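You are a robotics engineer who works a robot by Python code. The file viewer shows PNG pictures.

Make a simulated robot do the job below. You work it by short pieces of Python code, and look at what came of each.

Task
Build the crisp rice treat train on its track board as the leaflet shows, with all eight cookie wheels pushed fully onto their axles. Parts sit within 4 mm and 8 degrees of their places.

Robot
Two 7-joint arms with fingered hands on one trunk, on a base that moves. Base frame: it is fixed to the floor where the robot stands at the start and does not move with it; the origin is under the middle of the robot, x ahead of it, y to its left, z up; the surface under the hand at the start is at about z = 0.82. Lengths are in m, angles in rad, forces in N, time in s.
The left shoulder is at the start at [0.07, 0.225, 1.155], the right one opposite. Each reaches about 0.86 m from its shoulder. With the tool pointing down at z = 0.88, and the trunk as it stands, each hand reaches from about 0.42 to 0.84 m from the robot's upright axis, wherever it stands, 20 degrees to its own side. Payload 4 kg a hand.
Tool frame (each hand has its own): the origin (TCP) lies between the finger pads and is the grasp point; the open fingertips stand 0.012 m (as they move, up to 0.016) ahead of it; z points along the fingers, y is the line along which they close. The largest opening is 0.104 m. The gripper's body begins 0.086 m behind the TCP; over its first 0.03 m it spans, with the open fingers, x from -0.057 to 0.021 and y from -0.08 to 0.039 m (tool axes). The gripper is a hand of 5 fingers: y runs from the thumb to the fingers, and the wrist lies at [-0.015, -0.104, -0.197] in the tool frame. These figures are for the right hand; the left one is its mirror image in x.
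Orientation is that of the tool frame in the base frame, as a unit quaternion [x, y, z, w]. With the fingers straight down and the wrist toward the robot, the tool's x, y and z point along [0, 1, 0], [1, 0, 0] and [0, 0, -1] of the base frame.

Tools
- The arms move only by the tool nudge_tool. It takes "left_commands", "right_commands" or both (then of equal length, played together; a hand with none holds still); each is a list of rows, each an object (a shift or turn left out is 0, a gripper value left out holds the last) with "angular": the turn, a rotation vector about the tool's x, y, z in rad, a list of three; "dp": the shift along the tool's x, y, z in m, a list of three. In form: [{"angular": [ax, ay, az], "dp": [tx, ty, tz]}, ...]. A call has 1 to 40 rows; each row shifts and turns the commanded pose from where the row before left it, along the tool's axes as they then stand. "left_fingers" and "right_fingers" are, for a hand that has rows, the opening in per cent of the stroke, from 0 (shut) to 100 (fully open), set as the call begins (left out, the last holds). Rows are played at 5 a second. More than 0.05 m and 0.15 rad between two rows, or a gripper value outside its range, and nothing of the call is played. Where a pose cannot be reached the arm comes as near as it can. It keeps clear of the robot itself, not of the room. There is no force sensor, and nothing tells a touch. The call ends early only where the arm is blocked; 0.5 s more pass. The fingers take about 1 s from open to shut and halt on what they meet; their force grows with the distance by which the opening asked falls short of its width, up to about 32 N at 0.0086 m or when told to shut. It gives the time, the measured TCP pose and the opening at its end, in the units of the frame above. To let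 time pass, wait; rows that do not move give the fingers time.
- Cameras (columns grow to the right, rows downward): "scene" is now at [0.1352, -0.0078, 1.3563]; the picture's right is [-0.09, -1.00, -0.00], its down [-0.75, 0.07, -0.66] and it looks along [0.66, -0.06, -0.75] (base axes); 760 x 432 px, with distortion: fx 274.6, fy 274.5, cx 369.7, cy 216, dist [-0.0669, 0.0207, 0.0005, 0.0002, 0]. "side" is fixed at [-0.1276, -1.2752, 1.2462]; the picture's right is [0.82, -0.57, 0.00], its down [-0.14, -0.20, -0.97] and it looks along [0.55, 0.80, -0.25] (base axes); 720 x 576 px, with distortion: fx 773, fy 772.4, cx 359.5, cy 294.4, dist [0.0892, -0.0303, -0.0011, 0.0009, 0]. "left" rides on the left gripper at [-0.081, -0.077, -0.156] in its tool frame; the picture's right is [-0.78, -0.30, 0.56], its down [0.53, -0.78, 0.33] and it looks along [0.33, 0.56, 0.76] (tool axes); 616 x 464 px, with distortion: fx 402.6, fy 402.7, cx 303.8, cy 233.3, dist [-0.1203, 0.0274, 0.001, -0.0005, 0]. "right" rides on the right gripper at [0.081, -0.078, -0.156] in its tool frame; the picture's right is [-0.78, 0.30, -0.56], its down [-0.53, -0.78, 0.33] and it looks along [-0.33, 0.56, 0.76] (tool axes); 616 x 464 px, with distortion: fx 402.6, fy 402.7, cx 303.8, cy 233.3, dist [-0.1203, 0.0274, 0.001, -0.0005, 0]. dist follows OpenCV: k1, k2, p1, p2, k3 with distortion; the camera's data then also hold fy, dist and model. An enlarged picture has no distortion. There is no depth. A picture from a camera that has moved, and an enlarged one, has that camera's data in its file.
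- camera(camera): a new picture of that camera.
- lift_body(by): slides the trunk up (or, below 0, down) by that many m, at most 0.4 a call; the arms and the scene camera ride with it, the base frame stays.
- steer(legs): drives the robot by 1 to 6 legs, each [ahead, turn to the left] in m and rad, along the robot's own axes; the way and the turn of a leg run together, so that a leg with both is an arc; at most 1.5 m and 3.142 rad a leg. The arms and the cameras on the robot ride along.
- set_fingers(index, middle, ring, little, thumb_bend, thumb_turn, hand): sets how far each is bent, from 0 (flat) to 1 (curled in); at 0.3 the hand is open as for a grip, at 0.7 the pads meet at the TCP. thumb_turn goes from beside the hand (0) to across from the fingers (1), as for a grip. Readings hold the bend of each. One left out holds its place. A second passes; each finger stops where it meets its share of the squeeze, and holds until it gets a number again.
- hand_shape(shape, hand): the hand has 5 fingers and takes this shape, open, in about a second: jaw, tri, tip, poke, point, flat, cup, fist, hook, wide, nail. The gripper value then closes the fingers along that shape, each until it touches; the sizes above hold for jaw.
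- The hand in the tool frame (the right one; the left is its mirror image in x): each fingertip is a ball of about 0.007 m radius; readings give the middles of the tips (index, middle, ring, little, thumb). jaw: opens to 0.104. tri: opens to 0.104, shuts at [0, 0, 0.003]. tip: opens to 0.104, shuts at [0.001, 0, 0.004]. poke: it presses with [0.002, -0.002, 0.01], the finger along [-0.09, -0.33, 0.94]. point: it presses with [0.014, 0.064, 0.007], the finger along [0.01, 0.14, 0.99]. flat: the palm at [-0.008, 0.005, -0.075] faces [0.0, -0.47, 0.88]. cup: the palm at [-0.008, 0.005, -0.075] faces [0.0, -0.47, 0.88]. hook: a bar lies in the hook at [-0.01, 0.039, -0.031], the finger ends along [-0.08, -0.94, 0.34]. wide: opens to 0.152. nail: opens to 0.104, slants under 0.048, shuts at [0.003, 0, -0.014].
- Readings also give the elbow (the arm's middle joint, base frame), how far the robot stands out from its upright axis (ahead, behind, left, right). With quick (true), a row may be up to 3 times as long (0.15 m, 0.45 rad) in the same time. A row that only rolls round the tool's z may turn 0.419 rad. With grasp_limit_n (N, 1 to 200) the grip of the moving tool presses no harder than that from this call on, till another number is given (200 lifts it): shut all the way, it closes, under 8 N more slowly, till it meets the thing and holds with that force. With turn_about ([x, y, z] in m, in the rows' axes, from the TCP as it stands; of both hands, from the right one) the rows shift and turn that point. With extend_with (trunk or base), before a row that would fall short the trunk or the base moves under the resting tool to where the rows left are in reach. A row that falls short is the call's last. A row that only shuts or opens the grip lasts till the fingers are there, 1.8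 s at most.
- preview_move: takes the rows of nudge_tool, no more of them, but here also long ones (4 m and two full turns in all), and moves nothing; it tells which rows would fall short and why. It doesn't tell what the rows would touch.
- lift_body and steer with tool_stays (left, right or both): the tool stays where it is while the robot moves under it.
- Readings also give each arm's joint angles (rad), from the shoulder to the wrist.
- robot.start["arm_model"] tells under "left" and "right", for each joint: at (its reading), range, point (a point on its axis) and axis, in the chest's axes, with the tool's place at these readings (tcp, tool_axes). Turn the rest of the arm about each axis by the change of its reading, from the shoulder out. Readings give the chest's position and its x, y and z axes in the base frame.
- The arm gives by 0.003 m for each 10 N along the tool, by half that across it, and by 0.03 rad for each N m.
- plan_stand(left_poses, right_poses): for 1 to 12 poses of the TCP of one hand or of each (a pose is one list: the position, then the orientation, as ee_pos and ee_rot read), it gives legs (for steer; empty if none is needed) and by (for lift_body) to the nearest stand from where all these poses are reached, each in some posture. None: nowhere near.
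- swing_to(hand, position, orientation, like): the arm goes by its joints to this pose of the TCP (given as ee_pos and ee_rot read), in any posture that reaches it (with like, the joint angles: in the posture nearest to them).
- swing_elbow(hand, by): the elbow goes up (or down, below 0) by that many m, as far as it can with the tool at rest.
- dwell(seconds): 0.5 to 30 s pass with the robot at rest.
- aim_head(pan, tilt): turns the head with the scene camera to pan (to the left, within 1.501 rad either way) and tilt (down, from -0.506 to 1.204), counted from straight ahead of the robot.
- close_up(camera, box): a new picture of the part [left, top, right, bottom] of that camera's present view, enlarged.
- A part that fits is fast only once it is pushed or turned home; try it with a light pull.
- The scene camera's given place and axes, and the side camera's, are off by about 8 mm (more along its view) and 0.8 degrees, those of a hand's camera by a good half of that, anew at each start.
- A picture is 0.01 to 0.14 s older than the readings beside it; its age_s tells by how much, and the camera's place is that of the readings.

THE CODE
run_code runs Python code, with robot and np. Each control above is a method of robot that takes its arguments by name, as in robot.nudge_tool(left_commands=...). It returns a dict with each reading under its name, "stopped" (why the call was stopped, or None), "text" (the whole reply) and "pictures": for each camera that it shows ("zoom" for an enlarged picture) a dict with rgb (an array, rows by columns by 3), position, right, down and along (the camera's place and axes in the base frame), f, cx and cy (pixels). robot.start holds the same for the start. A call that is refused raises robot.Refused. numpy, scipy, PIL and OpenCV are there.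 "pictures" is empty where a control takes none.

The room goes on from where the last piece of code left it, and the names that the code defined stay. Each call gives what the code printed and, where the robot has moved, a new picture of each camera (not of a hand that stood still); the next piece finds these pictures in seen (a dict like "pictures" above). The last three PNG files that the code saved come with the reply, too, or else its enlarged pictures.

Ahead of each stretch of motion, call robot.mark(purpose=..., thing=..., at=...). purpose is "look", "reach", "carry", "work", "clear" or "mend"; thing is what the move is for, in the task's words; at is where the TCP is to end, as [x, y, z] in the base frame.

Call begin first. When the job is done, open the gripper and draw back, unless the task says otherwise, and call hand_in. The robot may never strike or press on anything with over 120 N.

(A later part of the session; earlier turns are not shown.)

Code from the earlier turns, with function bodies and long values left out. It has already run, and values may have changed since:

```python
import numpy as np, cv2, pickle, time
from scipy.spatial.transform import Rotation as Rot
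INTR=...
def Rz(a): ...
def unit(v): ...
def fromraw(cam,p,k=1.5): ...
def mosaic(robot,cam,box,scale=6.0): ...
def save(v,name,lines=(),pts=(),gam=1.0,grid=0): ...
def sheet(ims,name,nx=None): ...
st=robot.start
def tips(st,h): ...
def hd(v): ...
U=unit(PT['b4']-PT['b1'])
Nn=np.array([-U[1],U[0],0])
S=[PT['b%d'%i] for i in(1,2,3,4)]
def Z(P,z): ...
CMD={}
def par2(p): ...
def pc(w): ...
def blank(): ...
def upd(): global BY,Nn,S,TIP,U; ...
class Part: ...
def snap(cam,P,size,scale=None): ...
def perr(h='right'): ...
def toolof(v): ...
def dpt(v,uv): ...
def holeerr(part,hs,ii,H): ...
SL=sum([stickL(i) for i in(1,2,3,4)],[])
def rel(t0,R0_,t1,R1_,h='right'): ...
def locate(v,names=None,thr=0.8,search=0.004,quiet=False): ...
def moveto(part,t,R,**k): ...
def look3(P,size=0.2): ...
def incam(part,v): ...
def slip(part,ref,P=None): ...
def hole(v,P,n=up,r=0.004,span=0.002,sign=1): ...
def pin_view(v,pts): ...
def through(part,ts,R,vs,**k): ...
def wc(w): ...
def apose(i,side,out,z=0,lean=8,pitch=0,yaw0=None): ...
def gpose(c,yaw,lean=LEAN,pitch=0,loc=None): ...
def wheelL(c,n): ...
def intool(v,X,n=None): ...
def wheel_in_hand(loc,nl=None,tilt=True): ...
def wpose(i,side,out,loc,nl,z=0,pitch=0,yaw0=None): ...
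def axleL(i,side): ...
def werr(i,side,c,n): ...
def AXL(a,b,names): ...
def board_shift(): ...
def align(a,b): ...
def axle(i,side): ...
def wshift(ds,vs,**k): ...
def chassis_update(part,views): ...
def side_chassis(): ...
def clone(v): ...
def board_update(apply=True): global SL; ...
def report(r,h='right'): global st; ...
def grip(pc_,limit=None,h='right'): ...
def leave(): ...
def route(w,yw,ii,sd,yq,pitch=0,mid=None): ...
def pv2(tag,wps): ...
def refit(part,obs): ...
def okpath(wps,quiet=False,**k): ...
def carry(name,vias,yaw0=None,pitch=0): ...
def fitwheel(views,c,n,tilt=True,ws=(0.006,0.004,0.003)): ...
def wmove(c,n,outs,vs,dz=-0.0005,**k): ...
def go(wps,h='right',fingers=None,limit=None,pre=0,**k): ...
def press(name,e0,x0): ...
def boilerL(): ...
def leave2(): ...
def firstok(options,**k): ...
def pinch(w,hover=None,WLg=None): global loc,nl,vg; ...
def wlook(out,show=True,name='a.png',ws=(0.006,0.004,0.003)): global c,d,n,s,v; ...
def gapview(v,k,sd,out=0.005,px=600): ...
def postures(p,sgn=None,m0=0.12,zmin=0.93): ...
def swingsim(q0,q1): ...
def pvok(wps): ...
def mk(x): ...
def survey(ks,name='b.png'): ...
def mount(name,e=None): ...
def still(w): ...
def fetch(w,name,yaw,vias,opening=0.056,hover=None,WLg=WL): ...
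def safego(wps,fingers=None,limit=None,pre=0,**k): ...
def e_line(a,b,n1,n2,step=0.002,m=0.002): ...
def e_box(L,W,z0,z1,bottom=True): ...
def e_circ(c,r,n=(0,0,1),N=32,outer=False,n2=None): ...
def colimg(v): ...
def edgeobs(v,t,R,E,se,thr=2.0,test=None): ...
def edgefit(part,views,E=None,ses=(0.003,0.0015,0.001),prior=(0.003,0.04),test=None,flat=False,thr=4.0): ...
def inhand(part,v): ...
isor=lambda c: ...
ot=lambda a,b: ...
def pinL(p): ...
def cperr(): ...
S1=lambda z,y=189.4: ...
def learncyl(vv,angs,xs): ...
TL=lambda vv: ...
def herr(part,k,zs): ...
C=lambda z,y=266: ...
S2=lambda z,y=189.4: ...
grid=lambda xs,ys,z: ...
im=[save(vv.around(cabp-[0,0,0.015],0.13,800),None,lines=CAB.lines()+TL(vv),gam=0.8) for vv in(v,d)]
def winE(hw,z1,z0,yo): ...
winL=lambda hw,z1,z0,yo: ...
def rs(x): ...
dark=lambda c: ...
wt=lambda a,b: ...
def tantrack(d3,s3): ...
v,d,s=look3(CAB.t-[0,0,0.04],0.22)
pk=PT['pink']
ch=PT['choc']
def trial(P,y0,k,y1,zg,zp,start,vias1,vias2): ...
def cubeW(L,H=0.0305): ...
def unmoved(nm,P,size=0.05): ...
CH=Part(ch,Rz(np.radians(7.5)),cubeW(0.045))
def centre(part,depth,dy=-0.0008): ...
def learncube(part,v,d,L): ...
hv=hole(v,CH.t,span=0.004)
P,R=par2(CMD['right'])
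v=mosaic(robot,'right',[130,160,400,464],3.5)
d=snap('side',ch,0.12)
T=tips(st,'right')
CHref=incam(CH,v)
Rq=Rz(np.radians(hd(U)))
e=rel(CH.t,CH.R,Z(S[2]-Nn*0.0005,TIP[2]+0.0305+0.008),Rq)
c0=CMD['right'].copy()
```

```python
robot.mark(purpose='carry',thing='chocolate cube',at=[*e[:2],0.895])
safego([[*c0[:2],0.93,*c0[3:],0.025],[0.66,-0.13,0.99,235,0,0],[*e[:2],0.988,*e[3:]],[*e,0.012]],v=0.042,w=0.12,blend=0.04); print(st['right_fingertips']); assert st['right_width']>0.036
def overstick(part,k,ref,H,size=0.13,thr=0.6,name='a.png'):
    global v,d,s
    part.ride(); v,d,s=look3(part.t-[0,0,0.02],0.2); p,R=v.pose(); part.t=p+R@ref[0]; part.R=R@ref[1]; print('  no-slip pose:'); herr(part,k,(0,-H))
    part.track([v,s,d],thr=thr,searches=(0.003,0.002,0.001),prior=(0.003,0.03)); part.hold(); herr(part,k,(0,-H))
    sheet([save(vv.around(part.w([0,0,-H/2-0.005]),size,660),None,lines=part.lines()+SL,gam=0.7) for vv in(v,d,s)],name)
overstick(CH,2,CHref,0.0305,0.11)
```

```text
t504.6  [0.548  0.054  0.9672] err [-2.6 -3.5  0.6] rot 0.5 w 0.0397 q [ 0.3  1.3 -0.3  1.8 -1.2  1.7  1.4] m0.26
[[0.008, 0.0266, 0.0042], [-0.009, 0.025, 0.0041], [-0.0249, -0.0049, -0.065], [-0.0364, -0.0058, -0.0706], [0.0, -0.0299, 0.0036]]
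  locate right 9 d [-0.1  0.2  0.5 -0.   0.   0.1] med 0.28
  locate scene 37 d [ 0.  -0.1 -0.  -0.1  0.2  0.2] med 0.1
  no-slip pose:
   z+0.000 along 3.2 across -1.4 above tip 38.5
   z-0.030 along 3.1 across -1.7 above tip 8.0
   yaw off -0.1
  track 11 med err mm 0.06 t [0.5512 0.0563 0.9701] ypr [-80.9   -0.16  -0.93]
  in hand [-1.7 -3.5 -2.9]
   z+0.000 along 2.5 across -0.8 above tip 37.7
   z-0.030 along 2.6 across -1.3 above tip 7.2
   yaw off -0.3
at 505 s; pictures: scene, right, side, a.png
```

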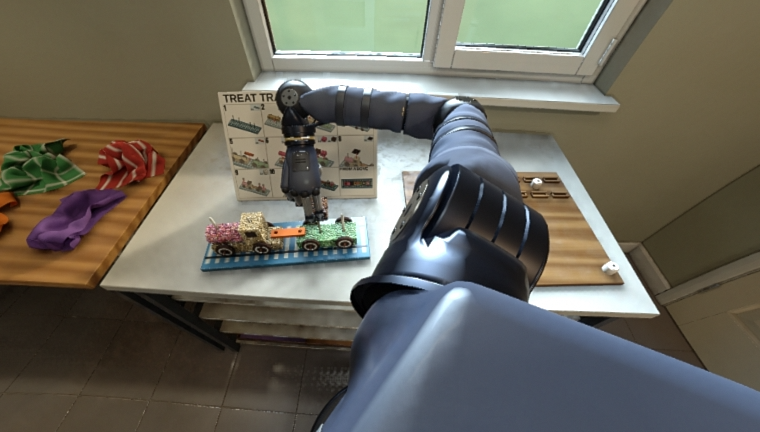

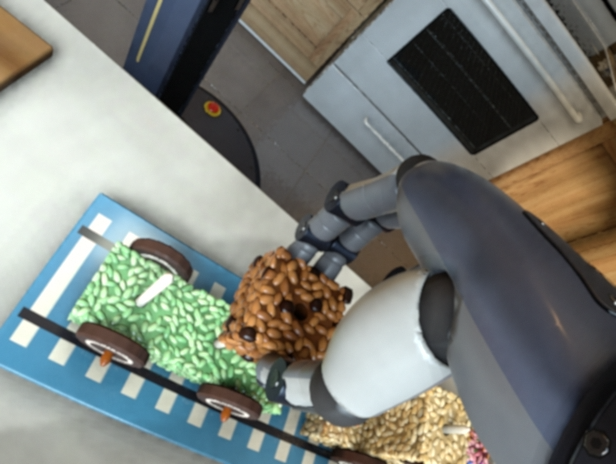

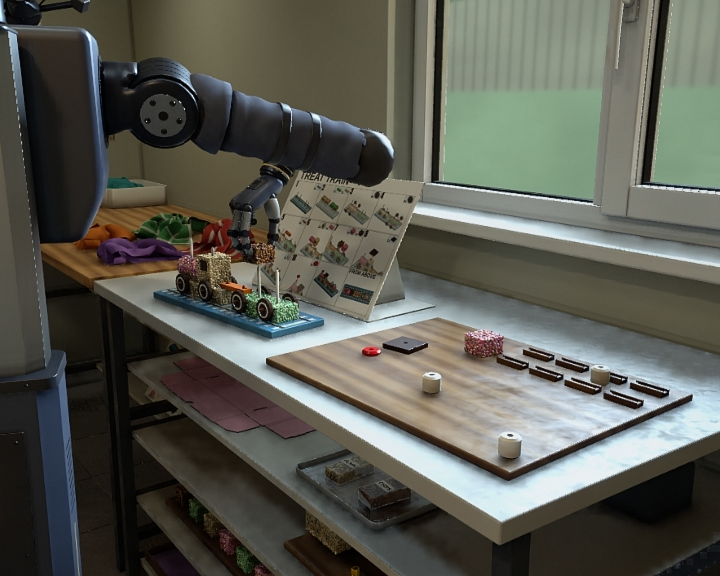

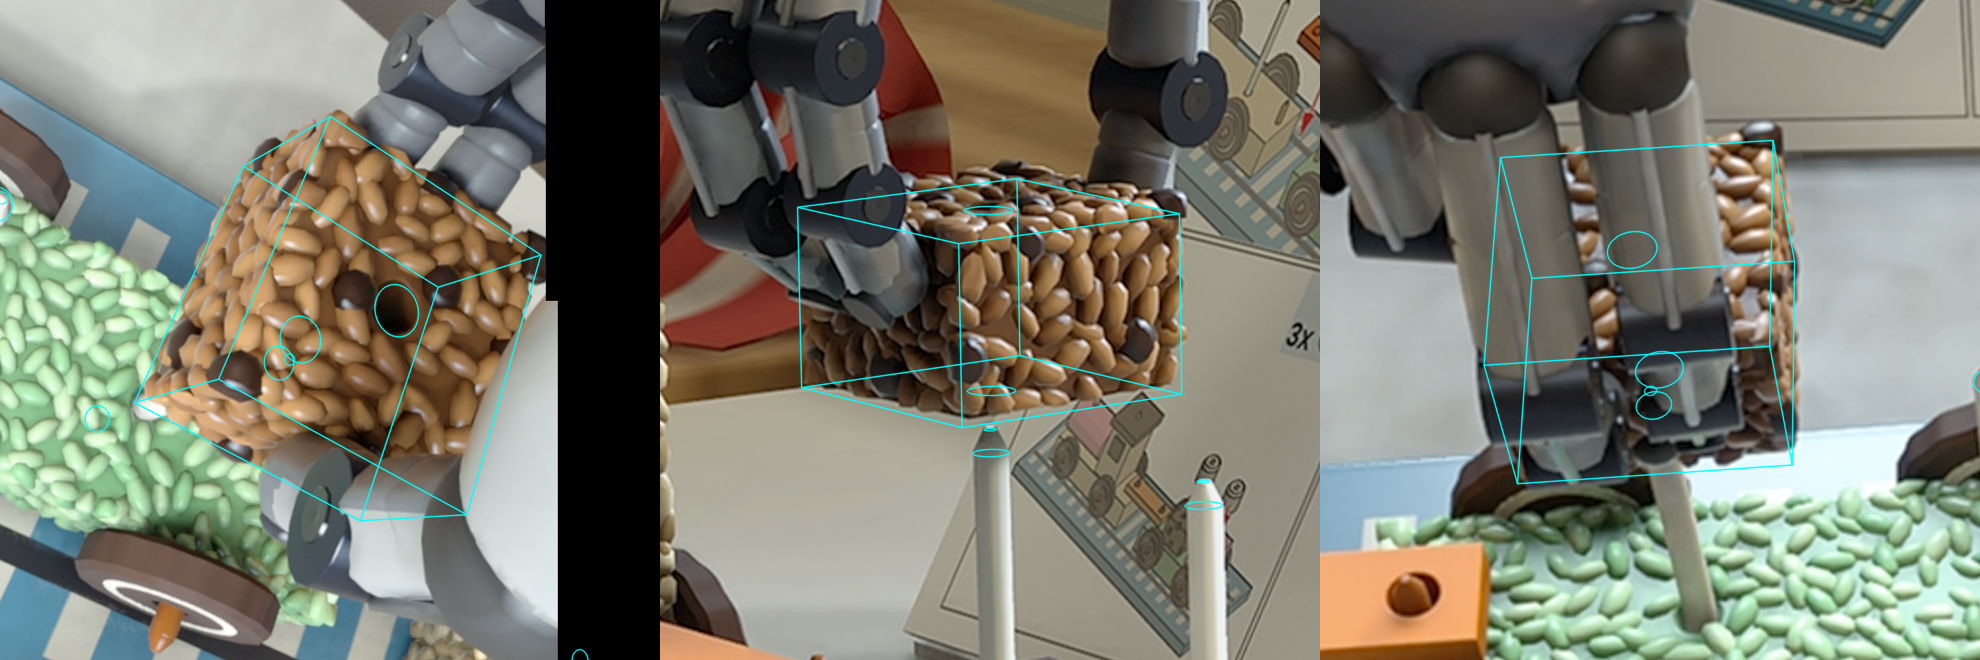

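```python
CH.t=Z(S[2]+U*0.0031-Nn*0.0012,0.9713); CH.R=Rot.from_euler('ZYX',[-80.8,-0.1,-0.5],degrees=True).as_matrix(); learncube(CH,v,d,0.046); CHref=incam(CH,v)
tg=S[2]-Nn*0.0006; through(CH,[Z(tg,0.9665),Z(tg,0.952),Z(tg,0.917)],Rq,[0.003,0.005,0.008]); print(st['right_fingertips'])
overstick(CH,2,CHref,0.0305,0.1,thr=0.7)
```

```text
t507.1  [0.5494 0.06   0.9125] err [-1.3 -0.6  0.2] rot 0.4 w 0.0383 q [ 0.3  1.2 -0.4  1.7 -1.3  1.7  1.3] m0.33
[[0.008, 0.0266, 0.0042], [-0.009, 0.025, 0.0041], [-0.025, -0.0044, -0.0645], [-0.0364, -0.0058, -0.0706], [0.0, -0.0299, 0.0036]]
  locate right 7 d [ 0.  -0.3  0.2  0.3  0.2  0. ] med 0.2
  locate scene 29 d [-0.1 -0.1 -0.1 -0.2  0.2 -0. ] med 0.11
  no-slip pose:
   z+0.000 along -1.3 across -0.6 above tip -16.0
   z-0.030 along -1.2 across -0.6 above tip -46.5
   yaw off -0.2
  track 16 med err mm 0.03 t [0.5505 0.0602 0.9161] ypr [-80.17   0.63   0.55]
  in hand [ 0.  -1.2 -3.6]
   z+0.000 along -1.5 across -0.8 above tip -16.3
   z-0.030 along -1.8 across -0.5 above tip -46.8
   yaw off 0.4
at 507 s; pictures: scene, right, side, a.png
```

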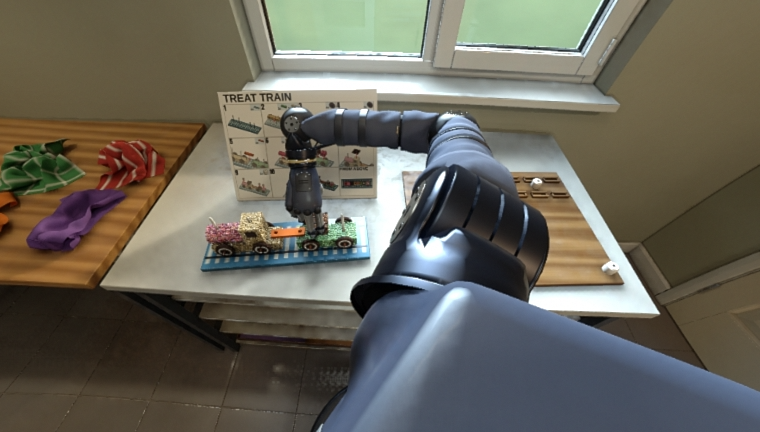

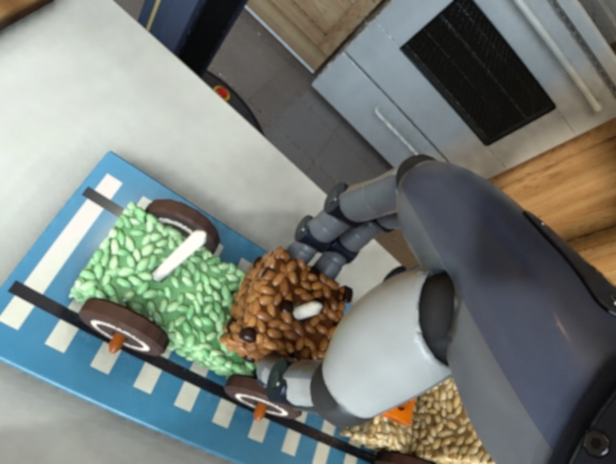

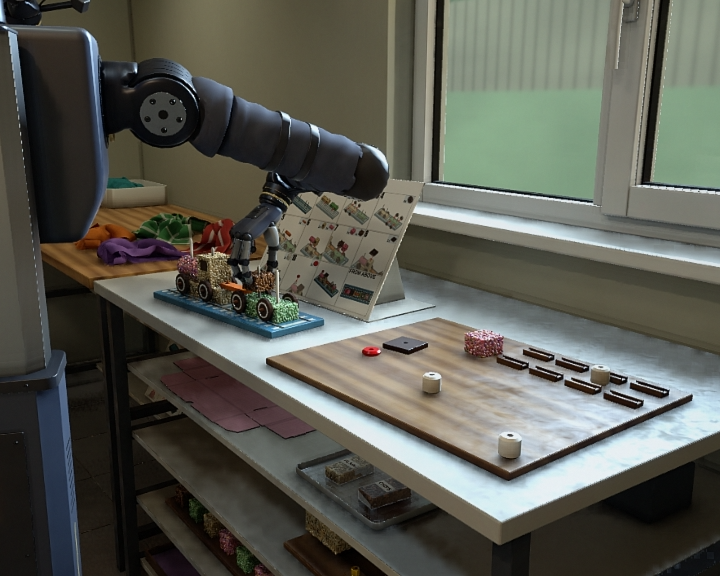

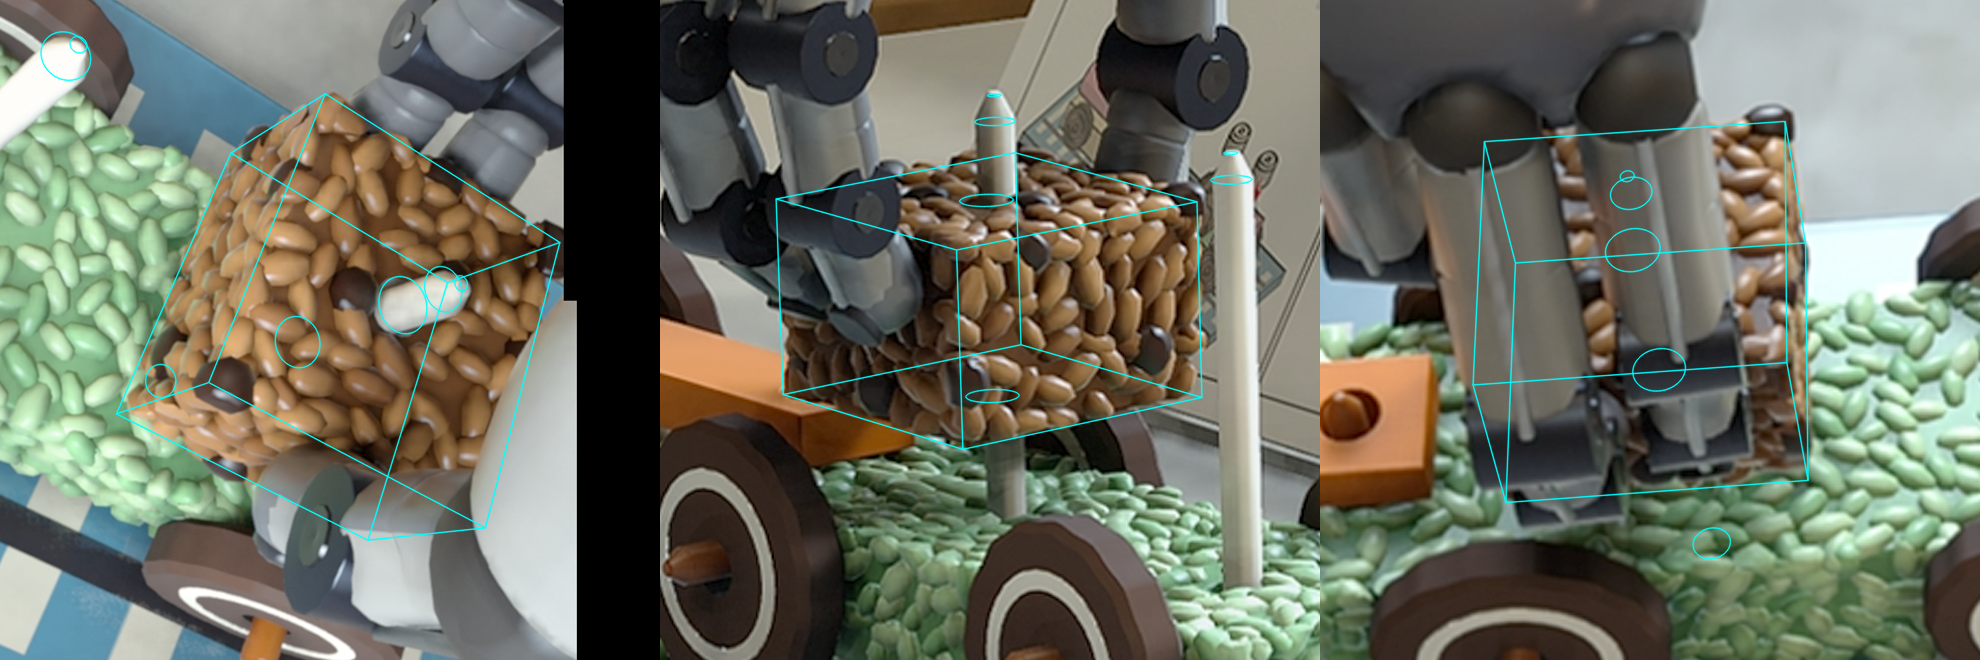

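```python
through(CH,[Z(tg-U*0.0002,0.908),Z(tg-U*0.0002,0.8988)],Rq,[0.005,0.003]); print(st['right_fingertips'])
overstick(CH,2,CHref,0.0305,0.1,thr=0.7,name='b.png'); assert CH.t[2]<0.9015
robot.mark(purpose='clear',thing='chocolate cube',at=[*CMD['right'][:2],0.965]); grip(pc(0.060))
v,d,s=look3(CH.t-[0,0,0.02],0.2); CH.track([v,s,d],thr=0.7); herr(CH,2,(0,-0.0305))
sheet([save(vv.around(CH.w([0,0,-0.02]),0.12,660),None,lines=CH.lines()+SL,gam=0.7) for vv in(v,d,s)],'a.png')
c0=CMD['right'].copy(); up0=[*c0[:2],0.965,*c0[3:]]
for y0 in(178.5,268.5): trial(pk,y0,3,189.4,0.861,0.895,[up0],dict(s=[],a=[[0.66,-0.15,0.97,(189+y0)/2,0,0]]),dict(s=[],a=[[0.66,-0.15,0.99,189.4,0,0]]))
```

```text
t508.5  [0.5498 0.0583 0.8954] err [-1.3 -1.1  0.4] rot 0.5 w 0.0387 q [ 0.3  1.2 -0.4  1.7 -1.3  1.7  1.3] m0.34
[[0.008, 0.0266, 0.0042], [-0.009, 0.025, 0.0041], [-0.025, -0.0044, -0.0645], [-0.0364, -0.0058, -0.0706], [0.0, -0.0299, 0.0036]]
  locate right 6 d [-0.7  0.5  0.2  0.1 -0.6 -0.4] med 0.33
  locate scene 28 d [ 0.  -0.1  0.2 -0.1 -0.  -0. ] med 0.09
  no-slip pose:
   z+0.000 along 0.1 across 0.3 above tip -32.7
   z-0.030 along 0.4 across 0.1 above tip -63.2
   yaw off -0.1
  track 13 med err mm 0.02 t [0.5517 0.0588 0.8998] ypr [-80.12   0.29   0.45]
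  in hand [-0.2 -2.  -4.4]
   z+0.000 along 0.1 across 0.1 above tip -32.6
   z-0.030 along -0.1 across 0.3 above tip -63.1
   yaw off 0.5
t510.0  [0.5498 0.0582 0.8956] err [-1.3 -1.2  0.6] rot 0.5 w 0.0603 q [ 0.3  1.2 -0.4  1.7 -1.3  1.7  1.3] m0.34
  locate right 6 d [-0.6  0.5  0.3  0.7 -0.9 -1.4] med 0.59
  locate scene 28 d [-0.  -0.1  0.1 -0.2  0.2  0.1] med 0.12
  track 13 med err mm 0.01 t [0.5514 0.0587 0.8994] ypr [-80.04   0.42  -0.54]
   z+0.000 along 0.2 across -0.2 above tip -33.0
   z-0.030 along -0.0 across -0.5 above tip -63.5
   yaw off 0.6
178.5 189.4 ['s/s OK', 's/a OK', 'a/s OK', 'a/a OK']
268.5 189.4 ['s/s OK', 's/a OK', 'a/s OK', 'a/a OK']
at 510 s; pictures: scene, right, side, b.png, a.png
```

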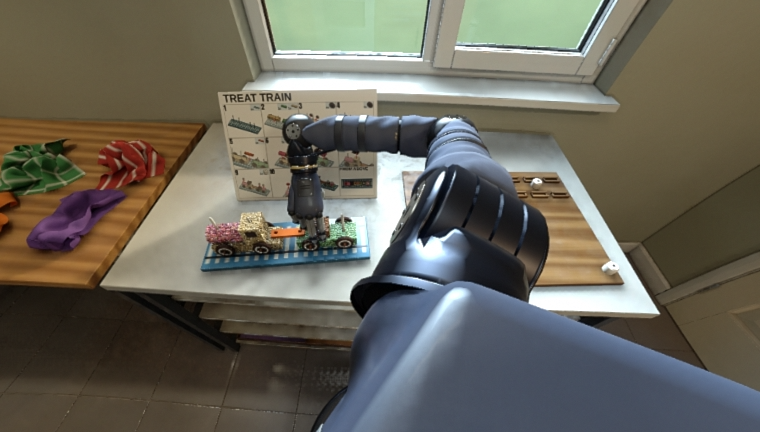

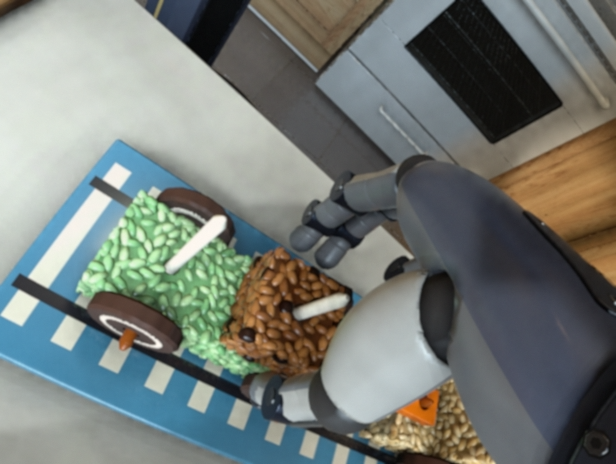

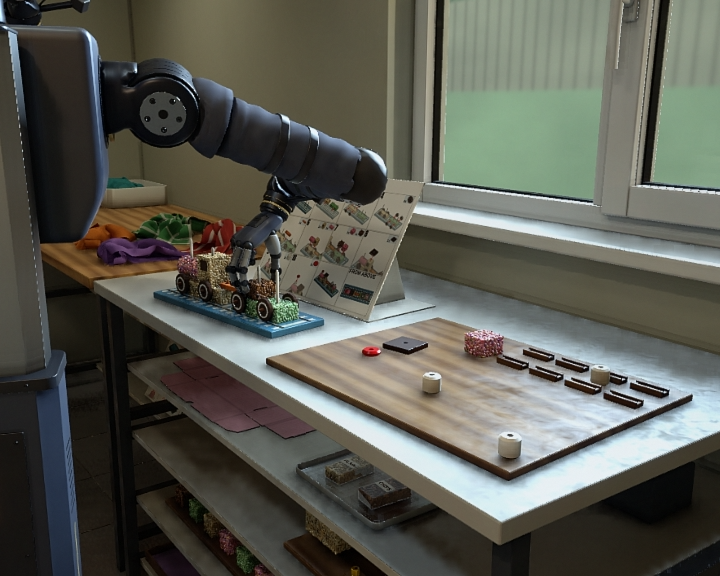

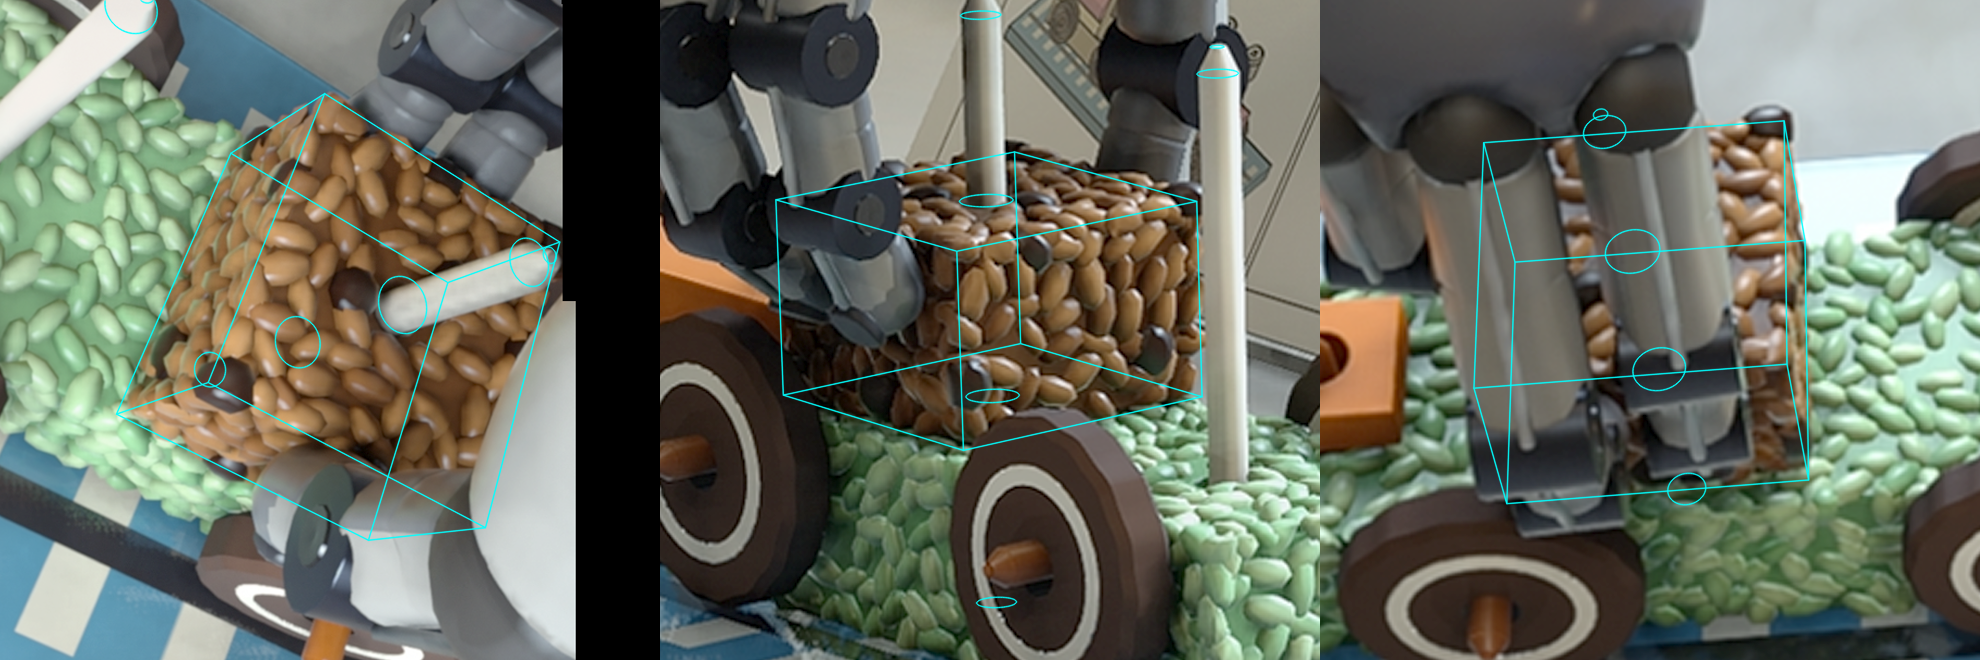

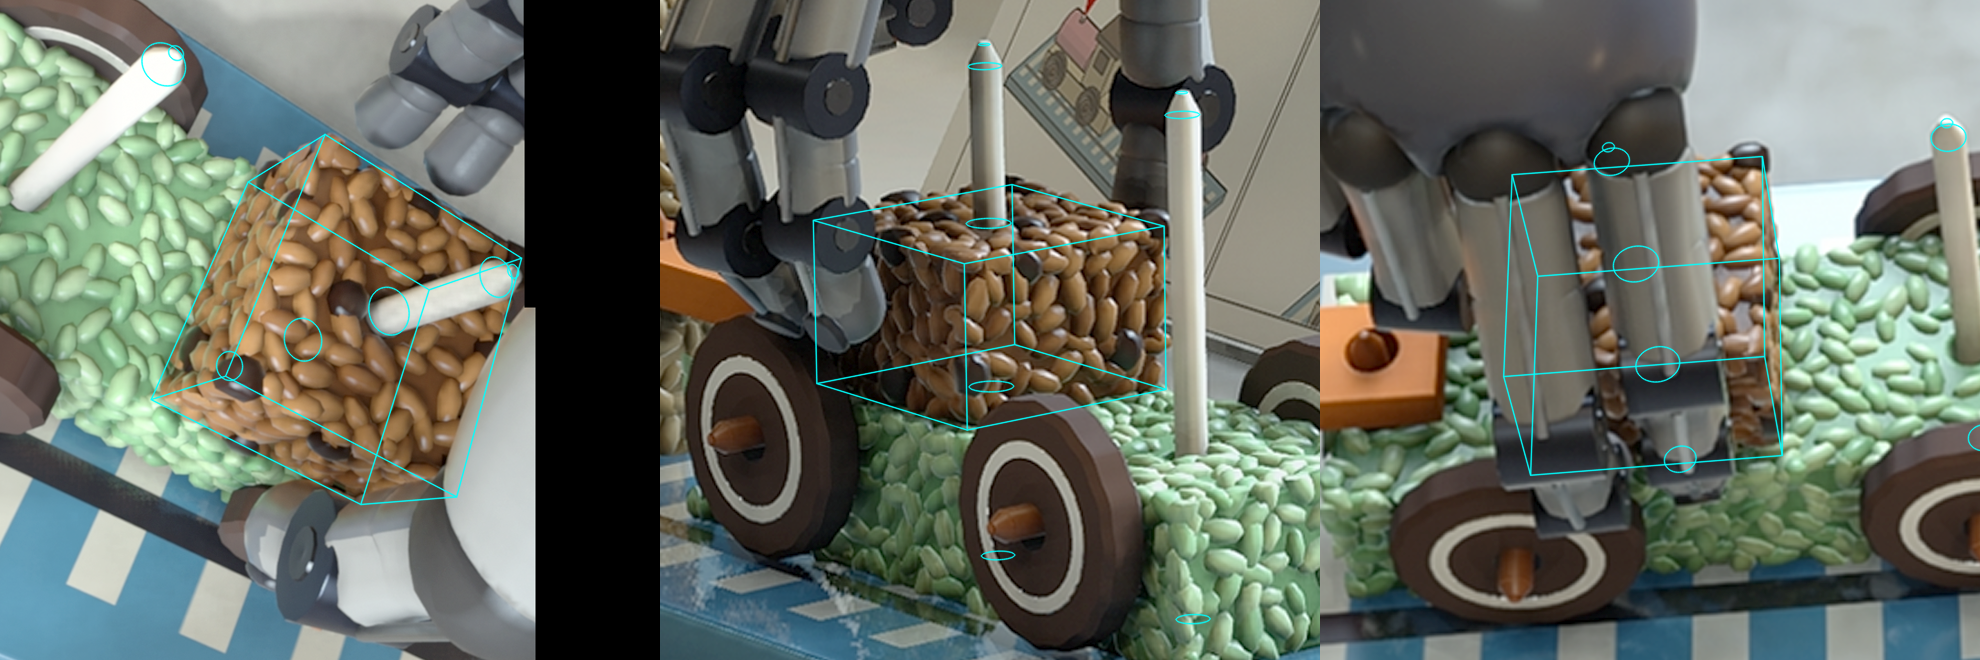

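```python
sA=fromraw('scene',robot.camera(camera='scene')['pictures']['scene'],2); dA=fromraw('side',robot.camera(camera='side')['pictures']['side'],1.5)
k=1/1.08
def raw2(cam,vv,uv):
    fx,fy,cx,cy,dd_=INTR[cam]; q=cv2.undistortPoints(np.array([[uv]],float),np.array([[fx,0,cx],[0,fy,cy],[0,0,1]]),np.array(dd_,float))[0,0]; return q*vv.f+[vv.cx,vv.cy]
r1=[dA.ray(raw2('side',dA,u))[1] for u in((430,214),(715,268))]; n1=np.cross(*r1)
for u in((618,103),(420,93)): print('sill front edge',sA.onplane(raw2('scene',sA,u),dA.pose()[0],n1))
blank()
```

```text
sill front edge [ 1.1135 -0.9069  0.9636]
sill front edge [ 1.0659 -0.1981  0.979 ]
at 510 s; pictures: z.png
```

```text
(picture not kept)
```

```python
PK=Part(pk,Rz(np.radians(-1.5+270)),cubeW(0.046))
g=gpose(PK.w([0,0,-0.006]),178.5,0,0,loc=np.array([0,-0.0015,0.0035])); g[0]+=0.0008; g[1]+=0.0012
robot.mark(purpose='reach',thing='pink cube',at=g[:3]); c0=CMD['right'].copy()
safego([[*c0[:2],0.92,*c0[3:],0.016],[*c0[:2],0.97,*c0[3:],0.03],[0.66,-0.16,0.96,184,0,0],[*g[:2],0.93,*g[3:]],[*g[:2],0.882,*g[3:],0.02]],fingers=pc(0.064),v=0.046,blend=0.03)
v=mosaic(robot,'right',[60,130,420,464],3.5); d=snap('side',pk,0.14); T=tips(st,'right')
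hv=hole(v,pk,span=0.004); print(hv,'in tool',np.round(intool(v,hv[0])*1e3,1))
sheet([save(vv.around(pk-[0,0,0.005],0.12,900),None,lines=PK.lines()+TL(vv),pts=[hv[0]],gam=0.8) for vv in(v,d)],'a.png')
```

```text
t513.8  [ 0.753  -0.365   0.8814] err [ 0.5 -2.3 -0.6] rot 0.2 w 0.0635 q [ 0.2  1.6 -1.7  0.7 -0.3  1.6 -0.2] m0.42
(array([ 0.7537, -0.3649,  0.8633]), np.float32(39.438076)) in tool [ 0.2 -0.7 17. ]
at 514 s; pictures: scene, right, side, a.png
```

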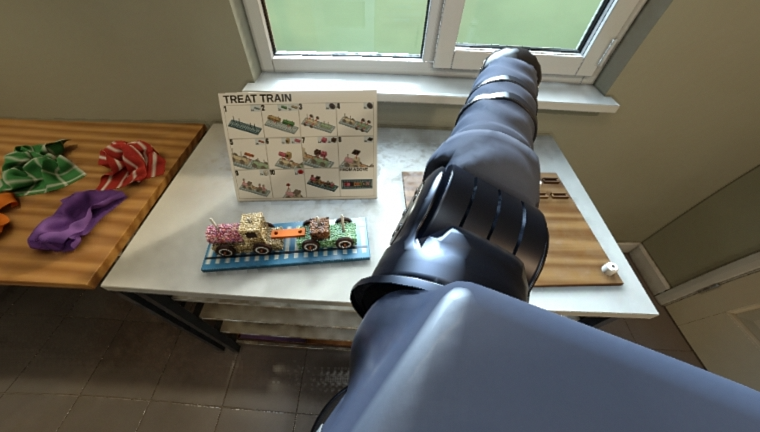

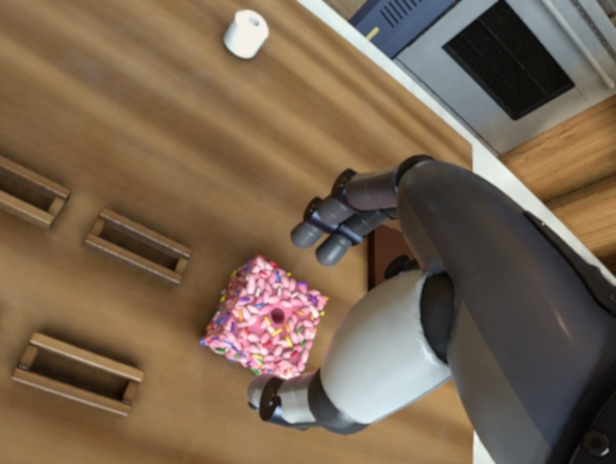

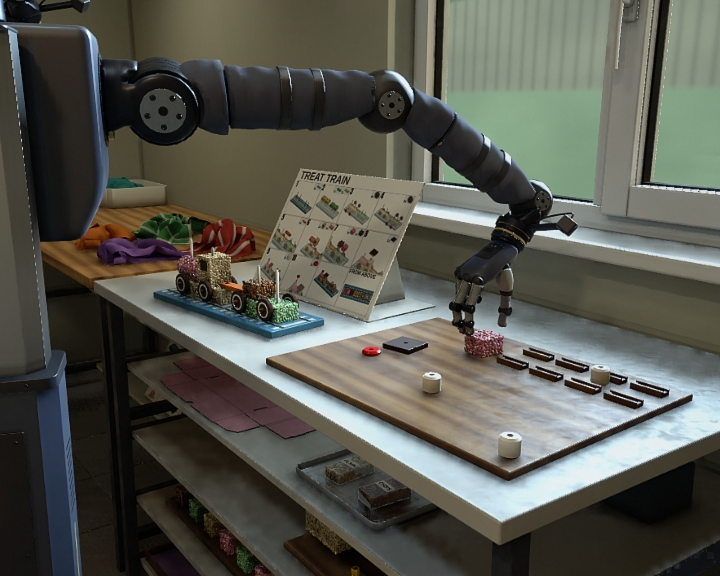

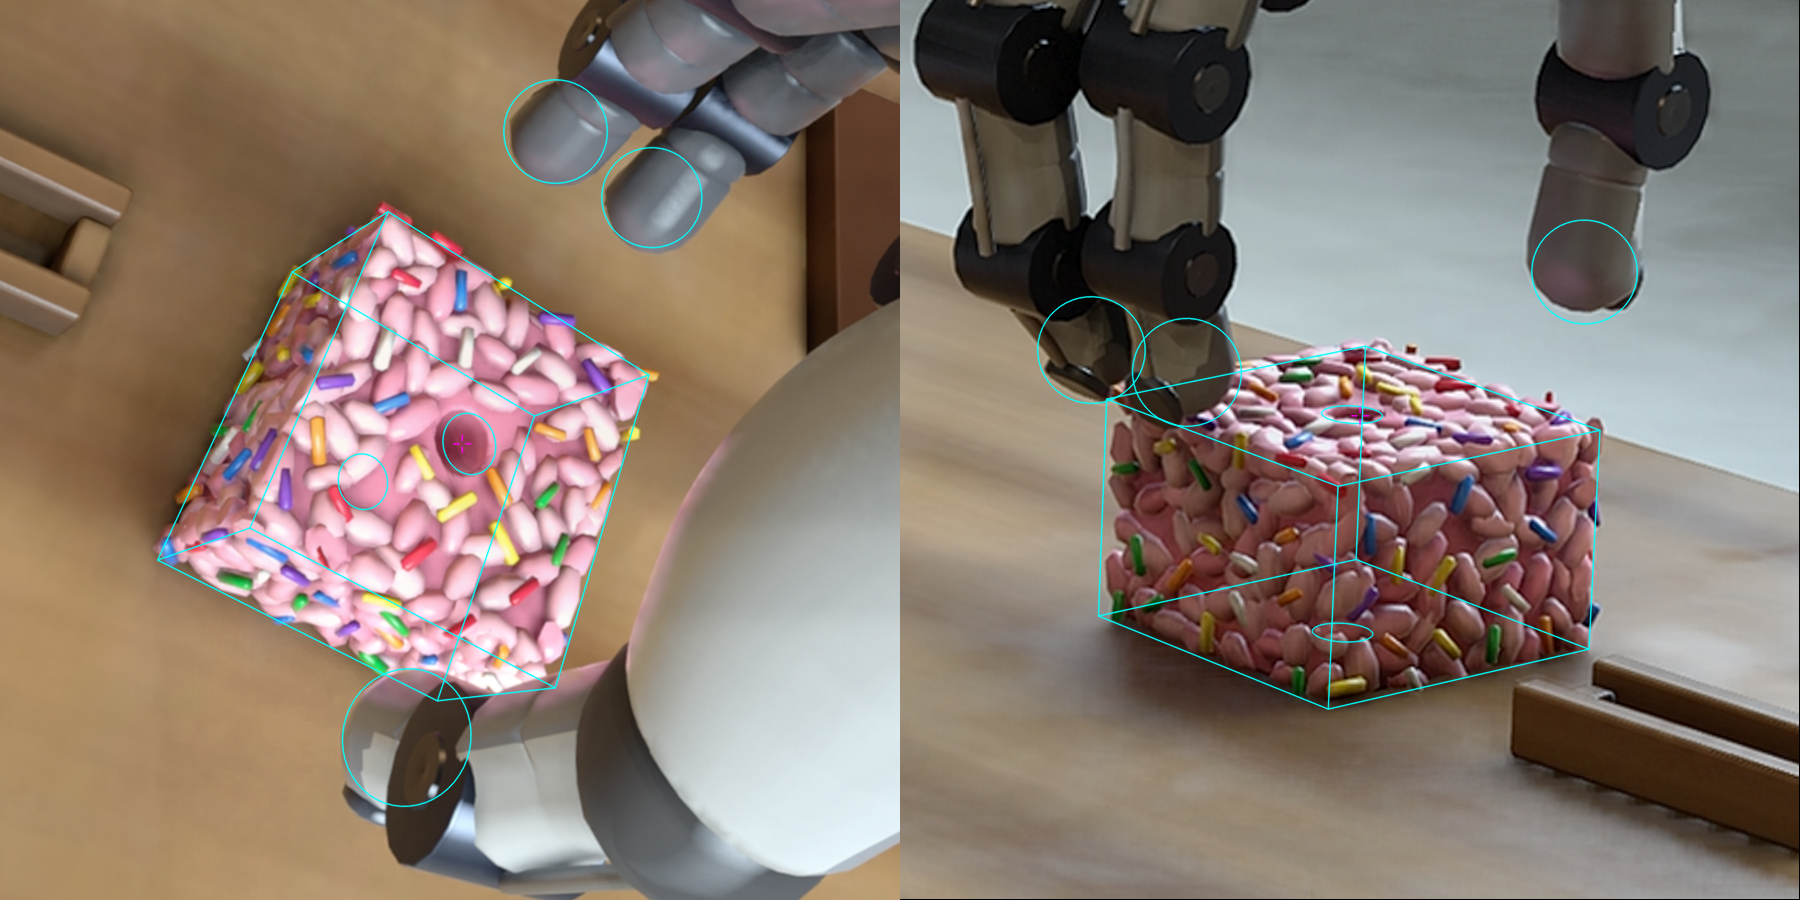

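```python
P,R=par2(CMD['right']); go([[*(P+R@[0,0.0006,0.0208]),*CMD['right'][3:],0.009]])
v=mosaic(robot,'right',[130,160,400,464],3.5); d=snap('side',pk,0.12); PK.t=pk+[0.0003,-0.0003,0]; hv=hole(v,PK.t,span=0.004); x=intool(v,hv[0]); print(np.round(x*1e3,1)); assert np.abs(x-[0,-0.0013,-0.0028]).max()<0.0025
pin_view(v,[PK.t]); learncube(PK,v,d,0.046)
grip(0,12); print(st['right_fingertips'])
v=mosaic(robot,'right',[130,160,400,464],3.5); d=snap('side',pk,0.12); PK.track([v,d]); PK.hold(); T=tips(st,'right'); print(np.round((T[[0,1,4]]-PK.t)@PK.R*1e3,1)); PKref=incam(PK,v)
sheet([save(vv.around(pk-[0,0,0.005],0.11,800),None,lines=PK.lines()+TL(vv),gam=0.7) for vv in(v,d)],'a.png',2)
tg=S[3]-Nn*0.0008; e=rel(PK.t,PK.R,Z(tg,TIP[3]+0.0305+0.008),Rq); print(e); c0=CMD['right'].copy()
o=[[*c0[:2],0.92,*c0[3:],0.025],[0.65,-0.16,0.988,185,0,0],[*e[:2],0.988,*e[3:]],[*e,0.012]]; print(okpath(o+[[*e[:2],0.89,*e[3:]]],v=0.042,w=0.12,blend=0.04))
```

```text
t515.0  [ 0.7535 -0.3639  0.8605] err [ 1.6 -1.3 -0.7] rot 0.3 w 0.0635 q [ 0.2  1.6 -1.7  0.6 -0.2  1.6 -0.2] m0.43
[ 0.6 -0.7 -3.8]
  pinned [ 1.4  0.7 -0.1 -0.5  0.9 -0.2]
t516.3  [ 0.7536 -0.364   0.8605] err [ 1.7 -1.4 -0.7] rot 0.3 w 0.0423 q [ 0.2  1.6 -1.7  0.6 -0.2  1.6 -0.2] m0.43
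[[0.0088, 0.0268, 0.0039], [-0.0074, 0.0267, 0.0038], [-0.0244, -0.0072, -0.0576], [-0.0357, -0.0081, -0.0636], [-0.0002, -0.0303, 0.0027]]
  track 16 med err mm 0.01 t [ 0.7553 -0.3656  0.8632] ypr [-91.2    0.9    0.41]
  in hand [ 1.6 -1.7 -2.7]
[[  7.2 -28.6  -6.3]
 [ -9.  -28.5  -6.4]
 [ -1.7  28.5  -5.7]]
[  0.5563   0.004    0.9692 189.1063   0.8979  -0.4092]
True
at 516 s; pictures: scene, right, side, a.png
```

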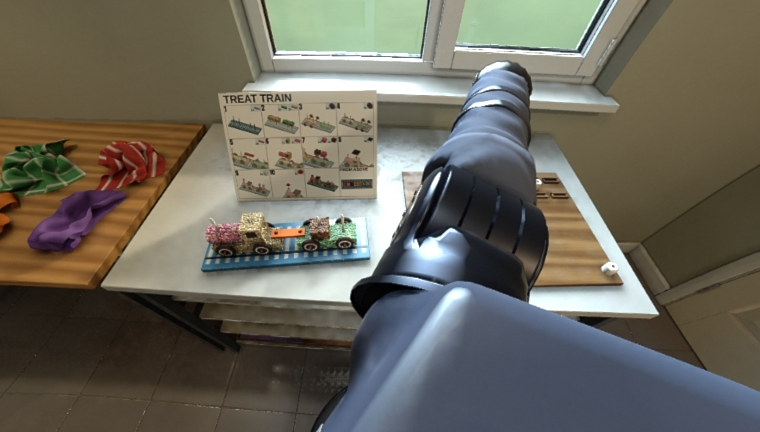

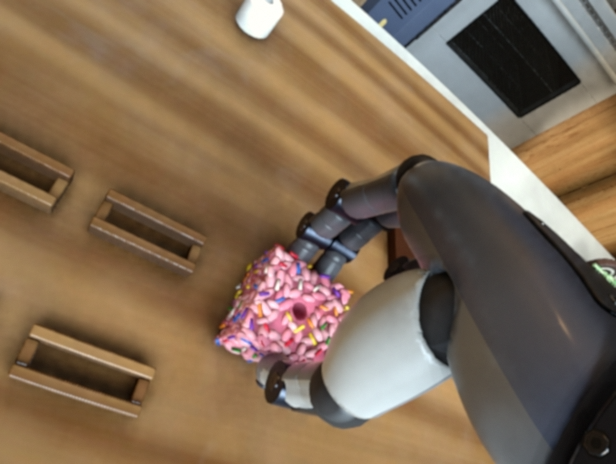

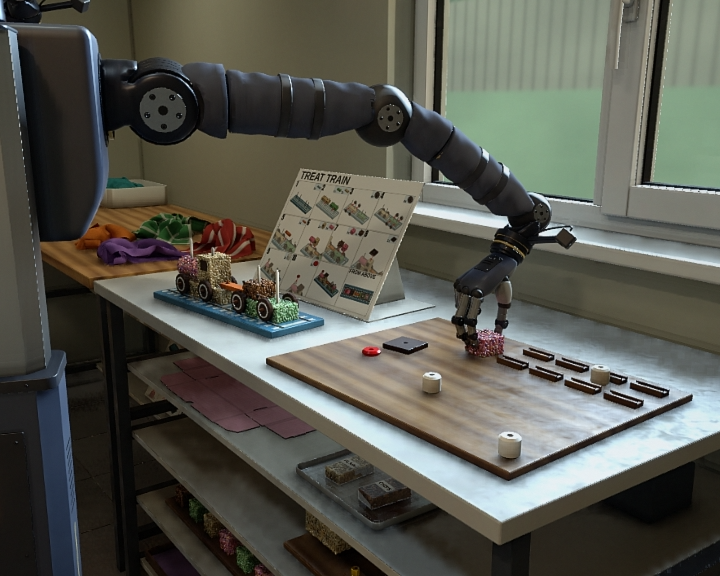

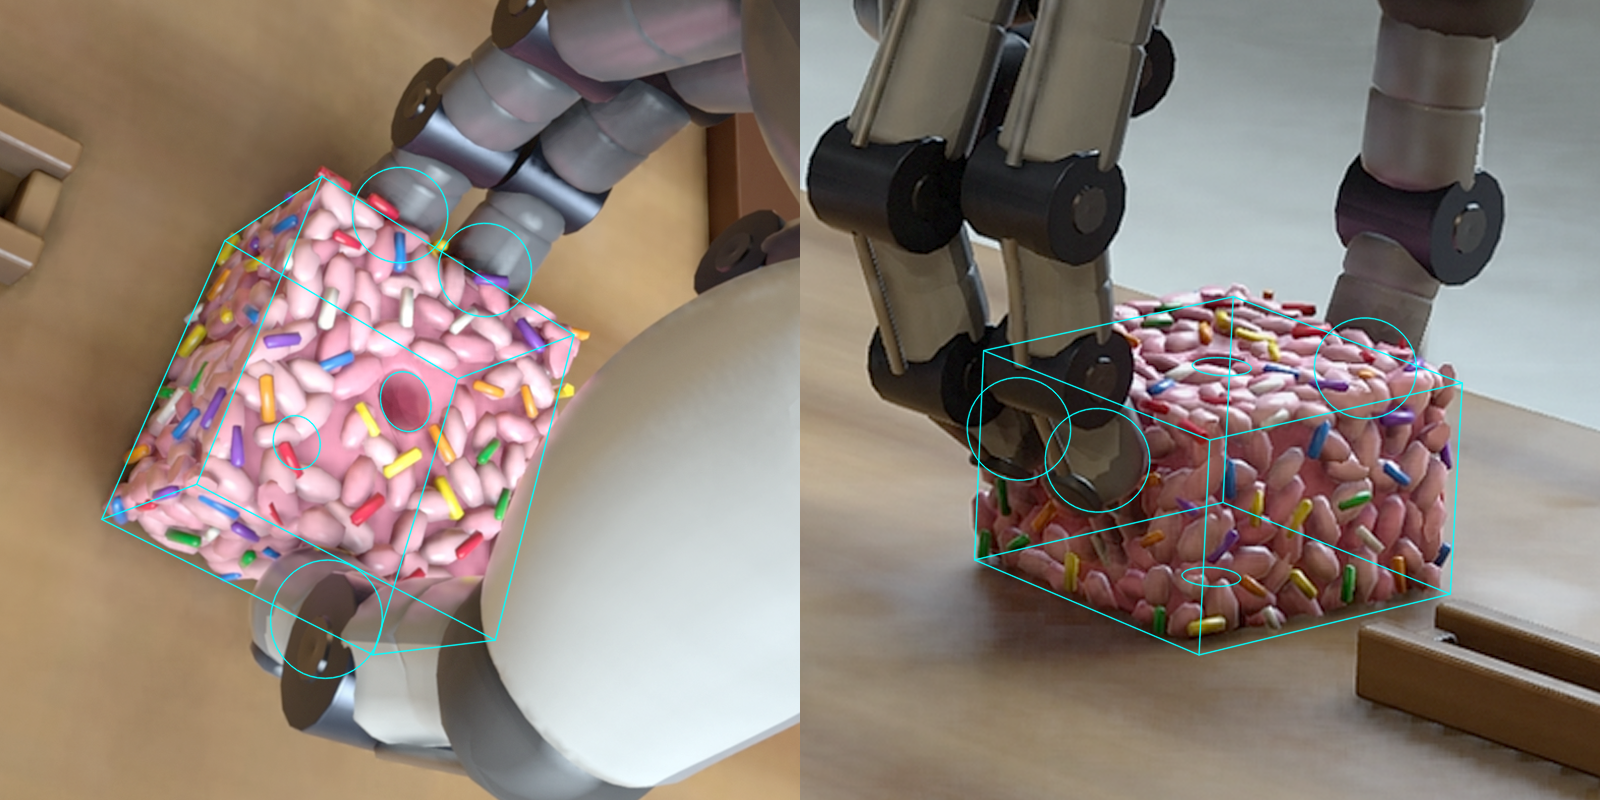

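```python
e=rel(np.array([0.7542,-0.3643,0.8634]),Rz(np.radians(-91.2)),Z(tg,TIP[3]+0.0305+0.008),Rq); e[:2]+=[0.0012,0.0003]
robot.mark(purpose='carry',thing='pink cube',at=[*e[:2],0.897])
safego([[*c0[:2],0.92,*c0[3:],0.025],[0.65,-0.16,0.988,185,0,0],[*e[:2],0.988,*e[3:]],[*e,0.012]],v=0.042,w=0.12,blend=0.04); print(st['right_fingertips']); assert st['right_width']>0.036
overstick(PK,3,PKref,0.0305,0.1)
```

```text
t519.7  [0.5604 0.0023 0.9695] err [ 1.6 -0.9  0.5] rot 0.3 w 0.0396 q [-0.1  1.8 -0.3  1.8 -0.9  1.4  1.1] m0.63
[[0.008, 0.0262, 0.0041], [-0.0092, 0.0258, 0.0039], [-0.0254, -0.0034, -0.066], [-0.0372, -0.0055, -0.0707], [-0.0002, -0.0303, 0.0027]]
  locate right 7 d [ 0.1  0.6  0.2  0.2  0.  -1.2] med 0.23
  locate scene 33 d [-0.2 -0.2  0.  -0.3  0.4  0.4] med 0.14
  no-slip pose:
   z+0.000 along -0.6 across 1.5 above tip 40.3
   z-0.030 along -1.2 across 1.7 above tip 9.8
   yaw off -0.5
  track 18 med err mm 0.03 t [0.5622 0.0029 0.9725] ypr [-80.91   1.63   0.62]
  in hand [-0.3 -1.9 -3. ]
   z+0.000 along -0.8 across 1.5 above tip 39.8
   z-0.030 along -1.7 across 1.8 above tip 9.3
   yaw off -0.3
at 520 s; pictures: scene, right, side, a.png
```

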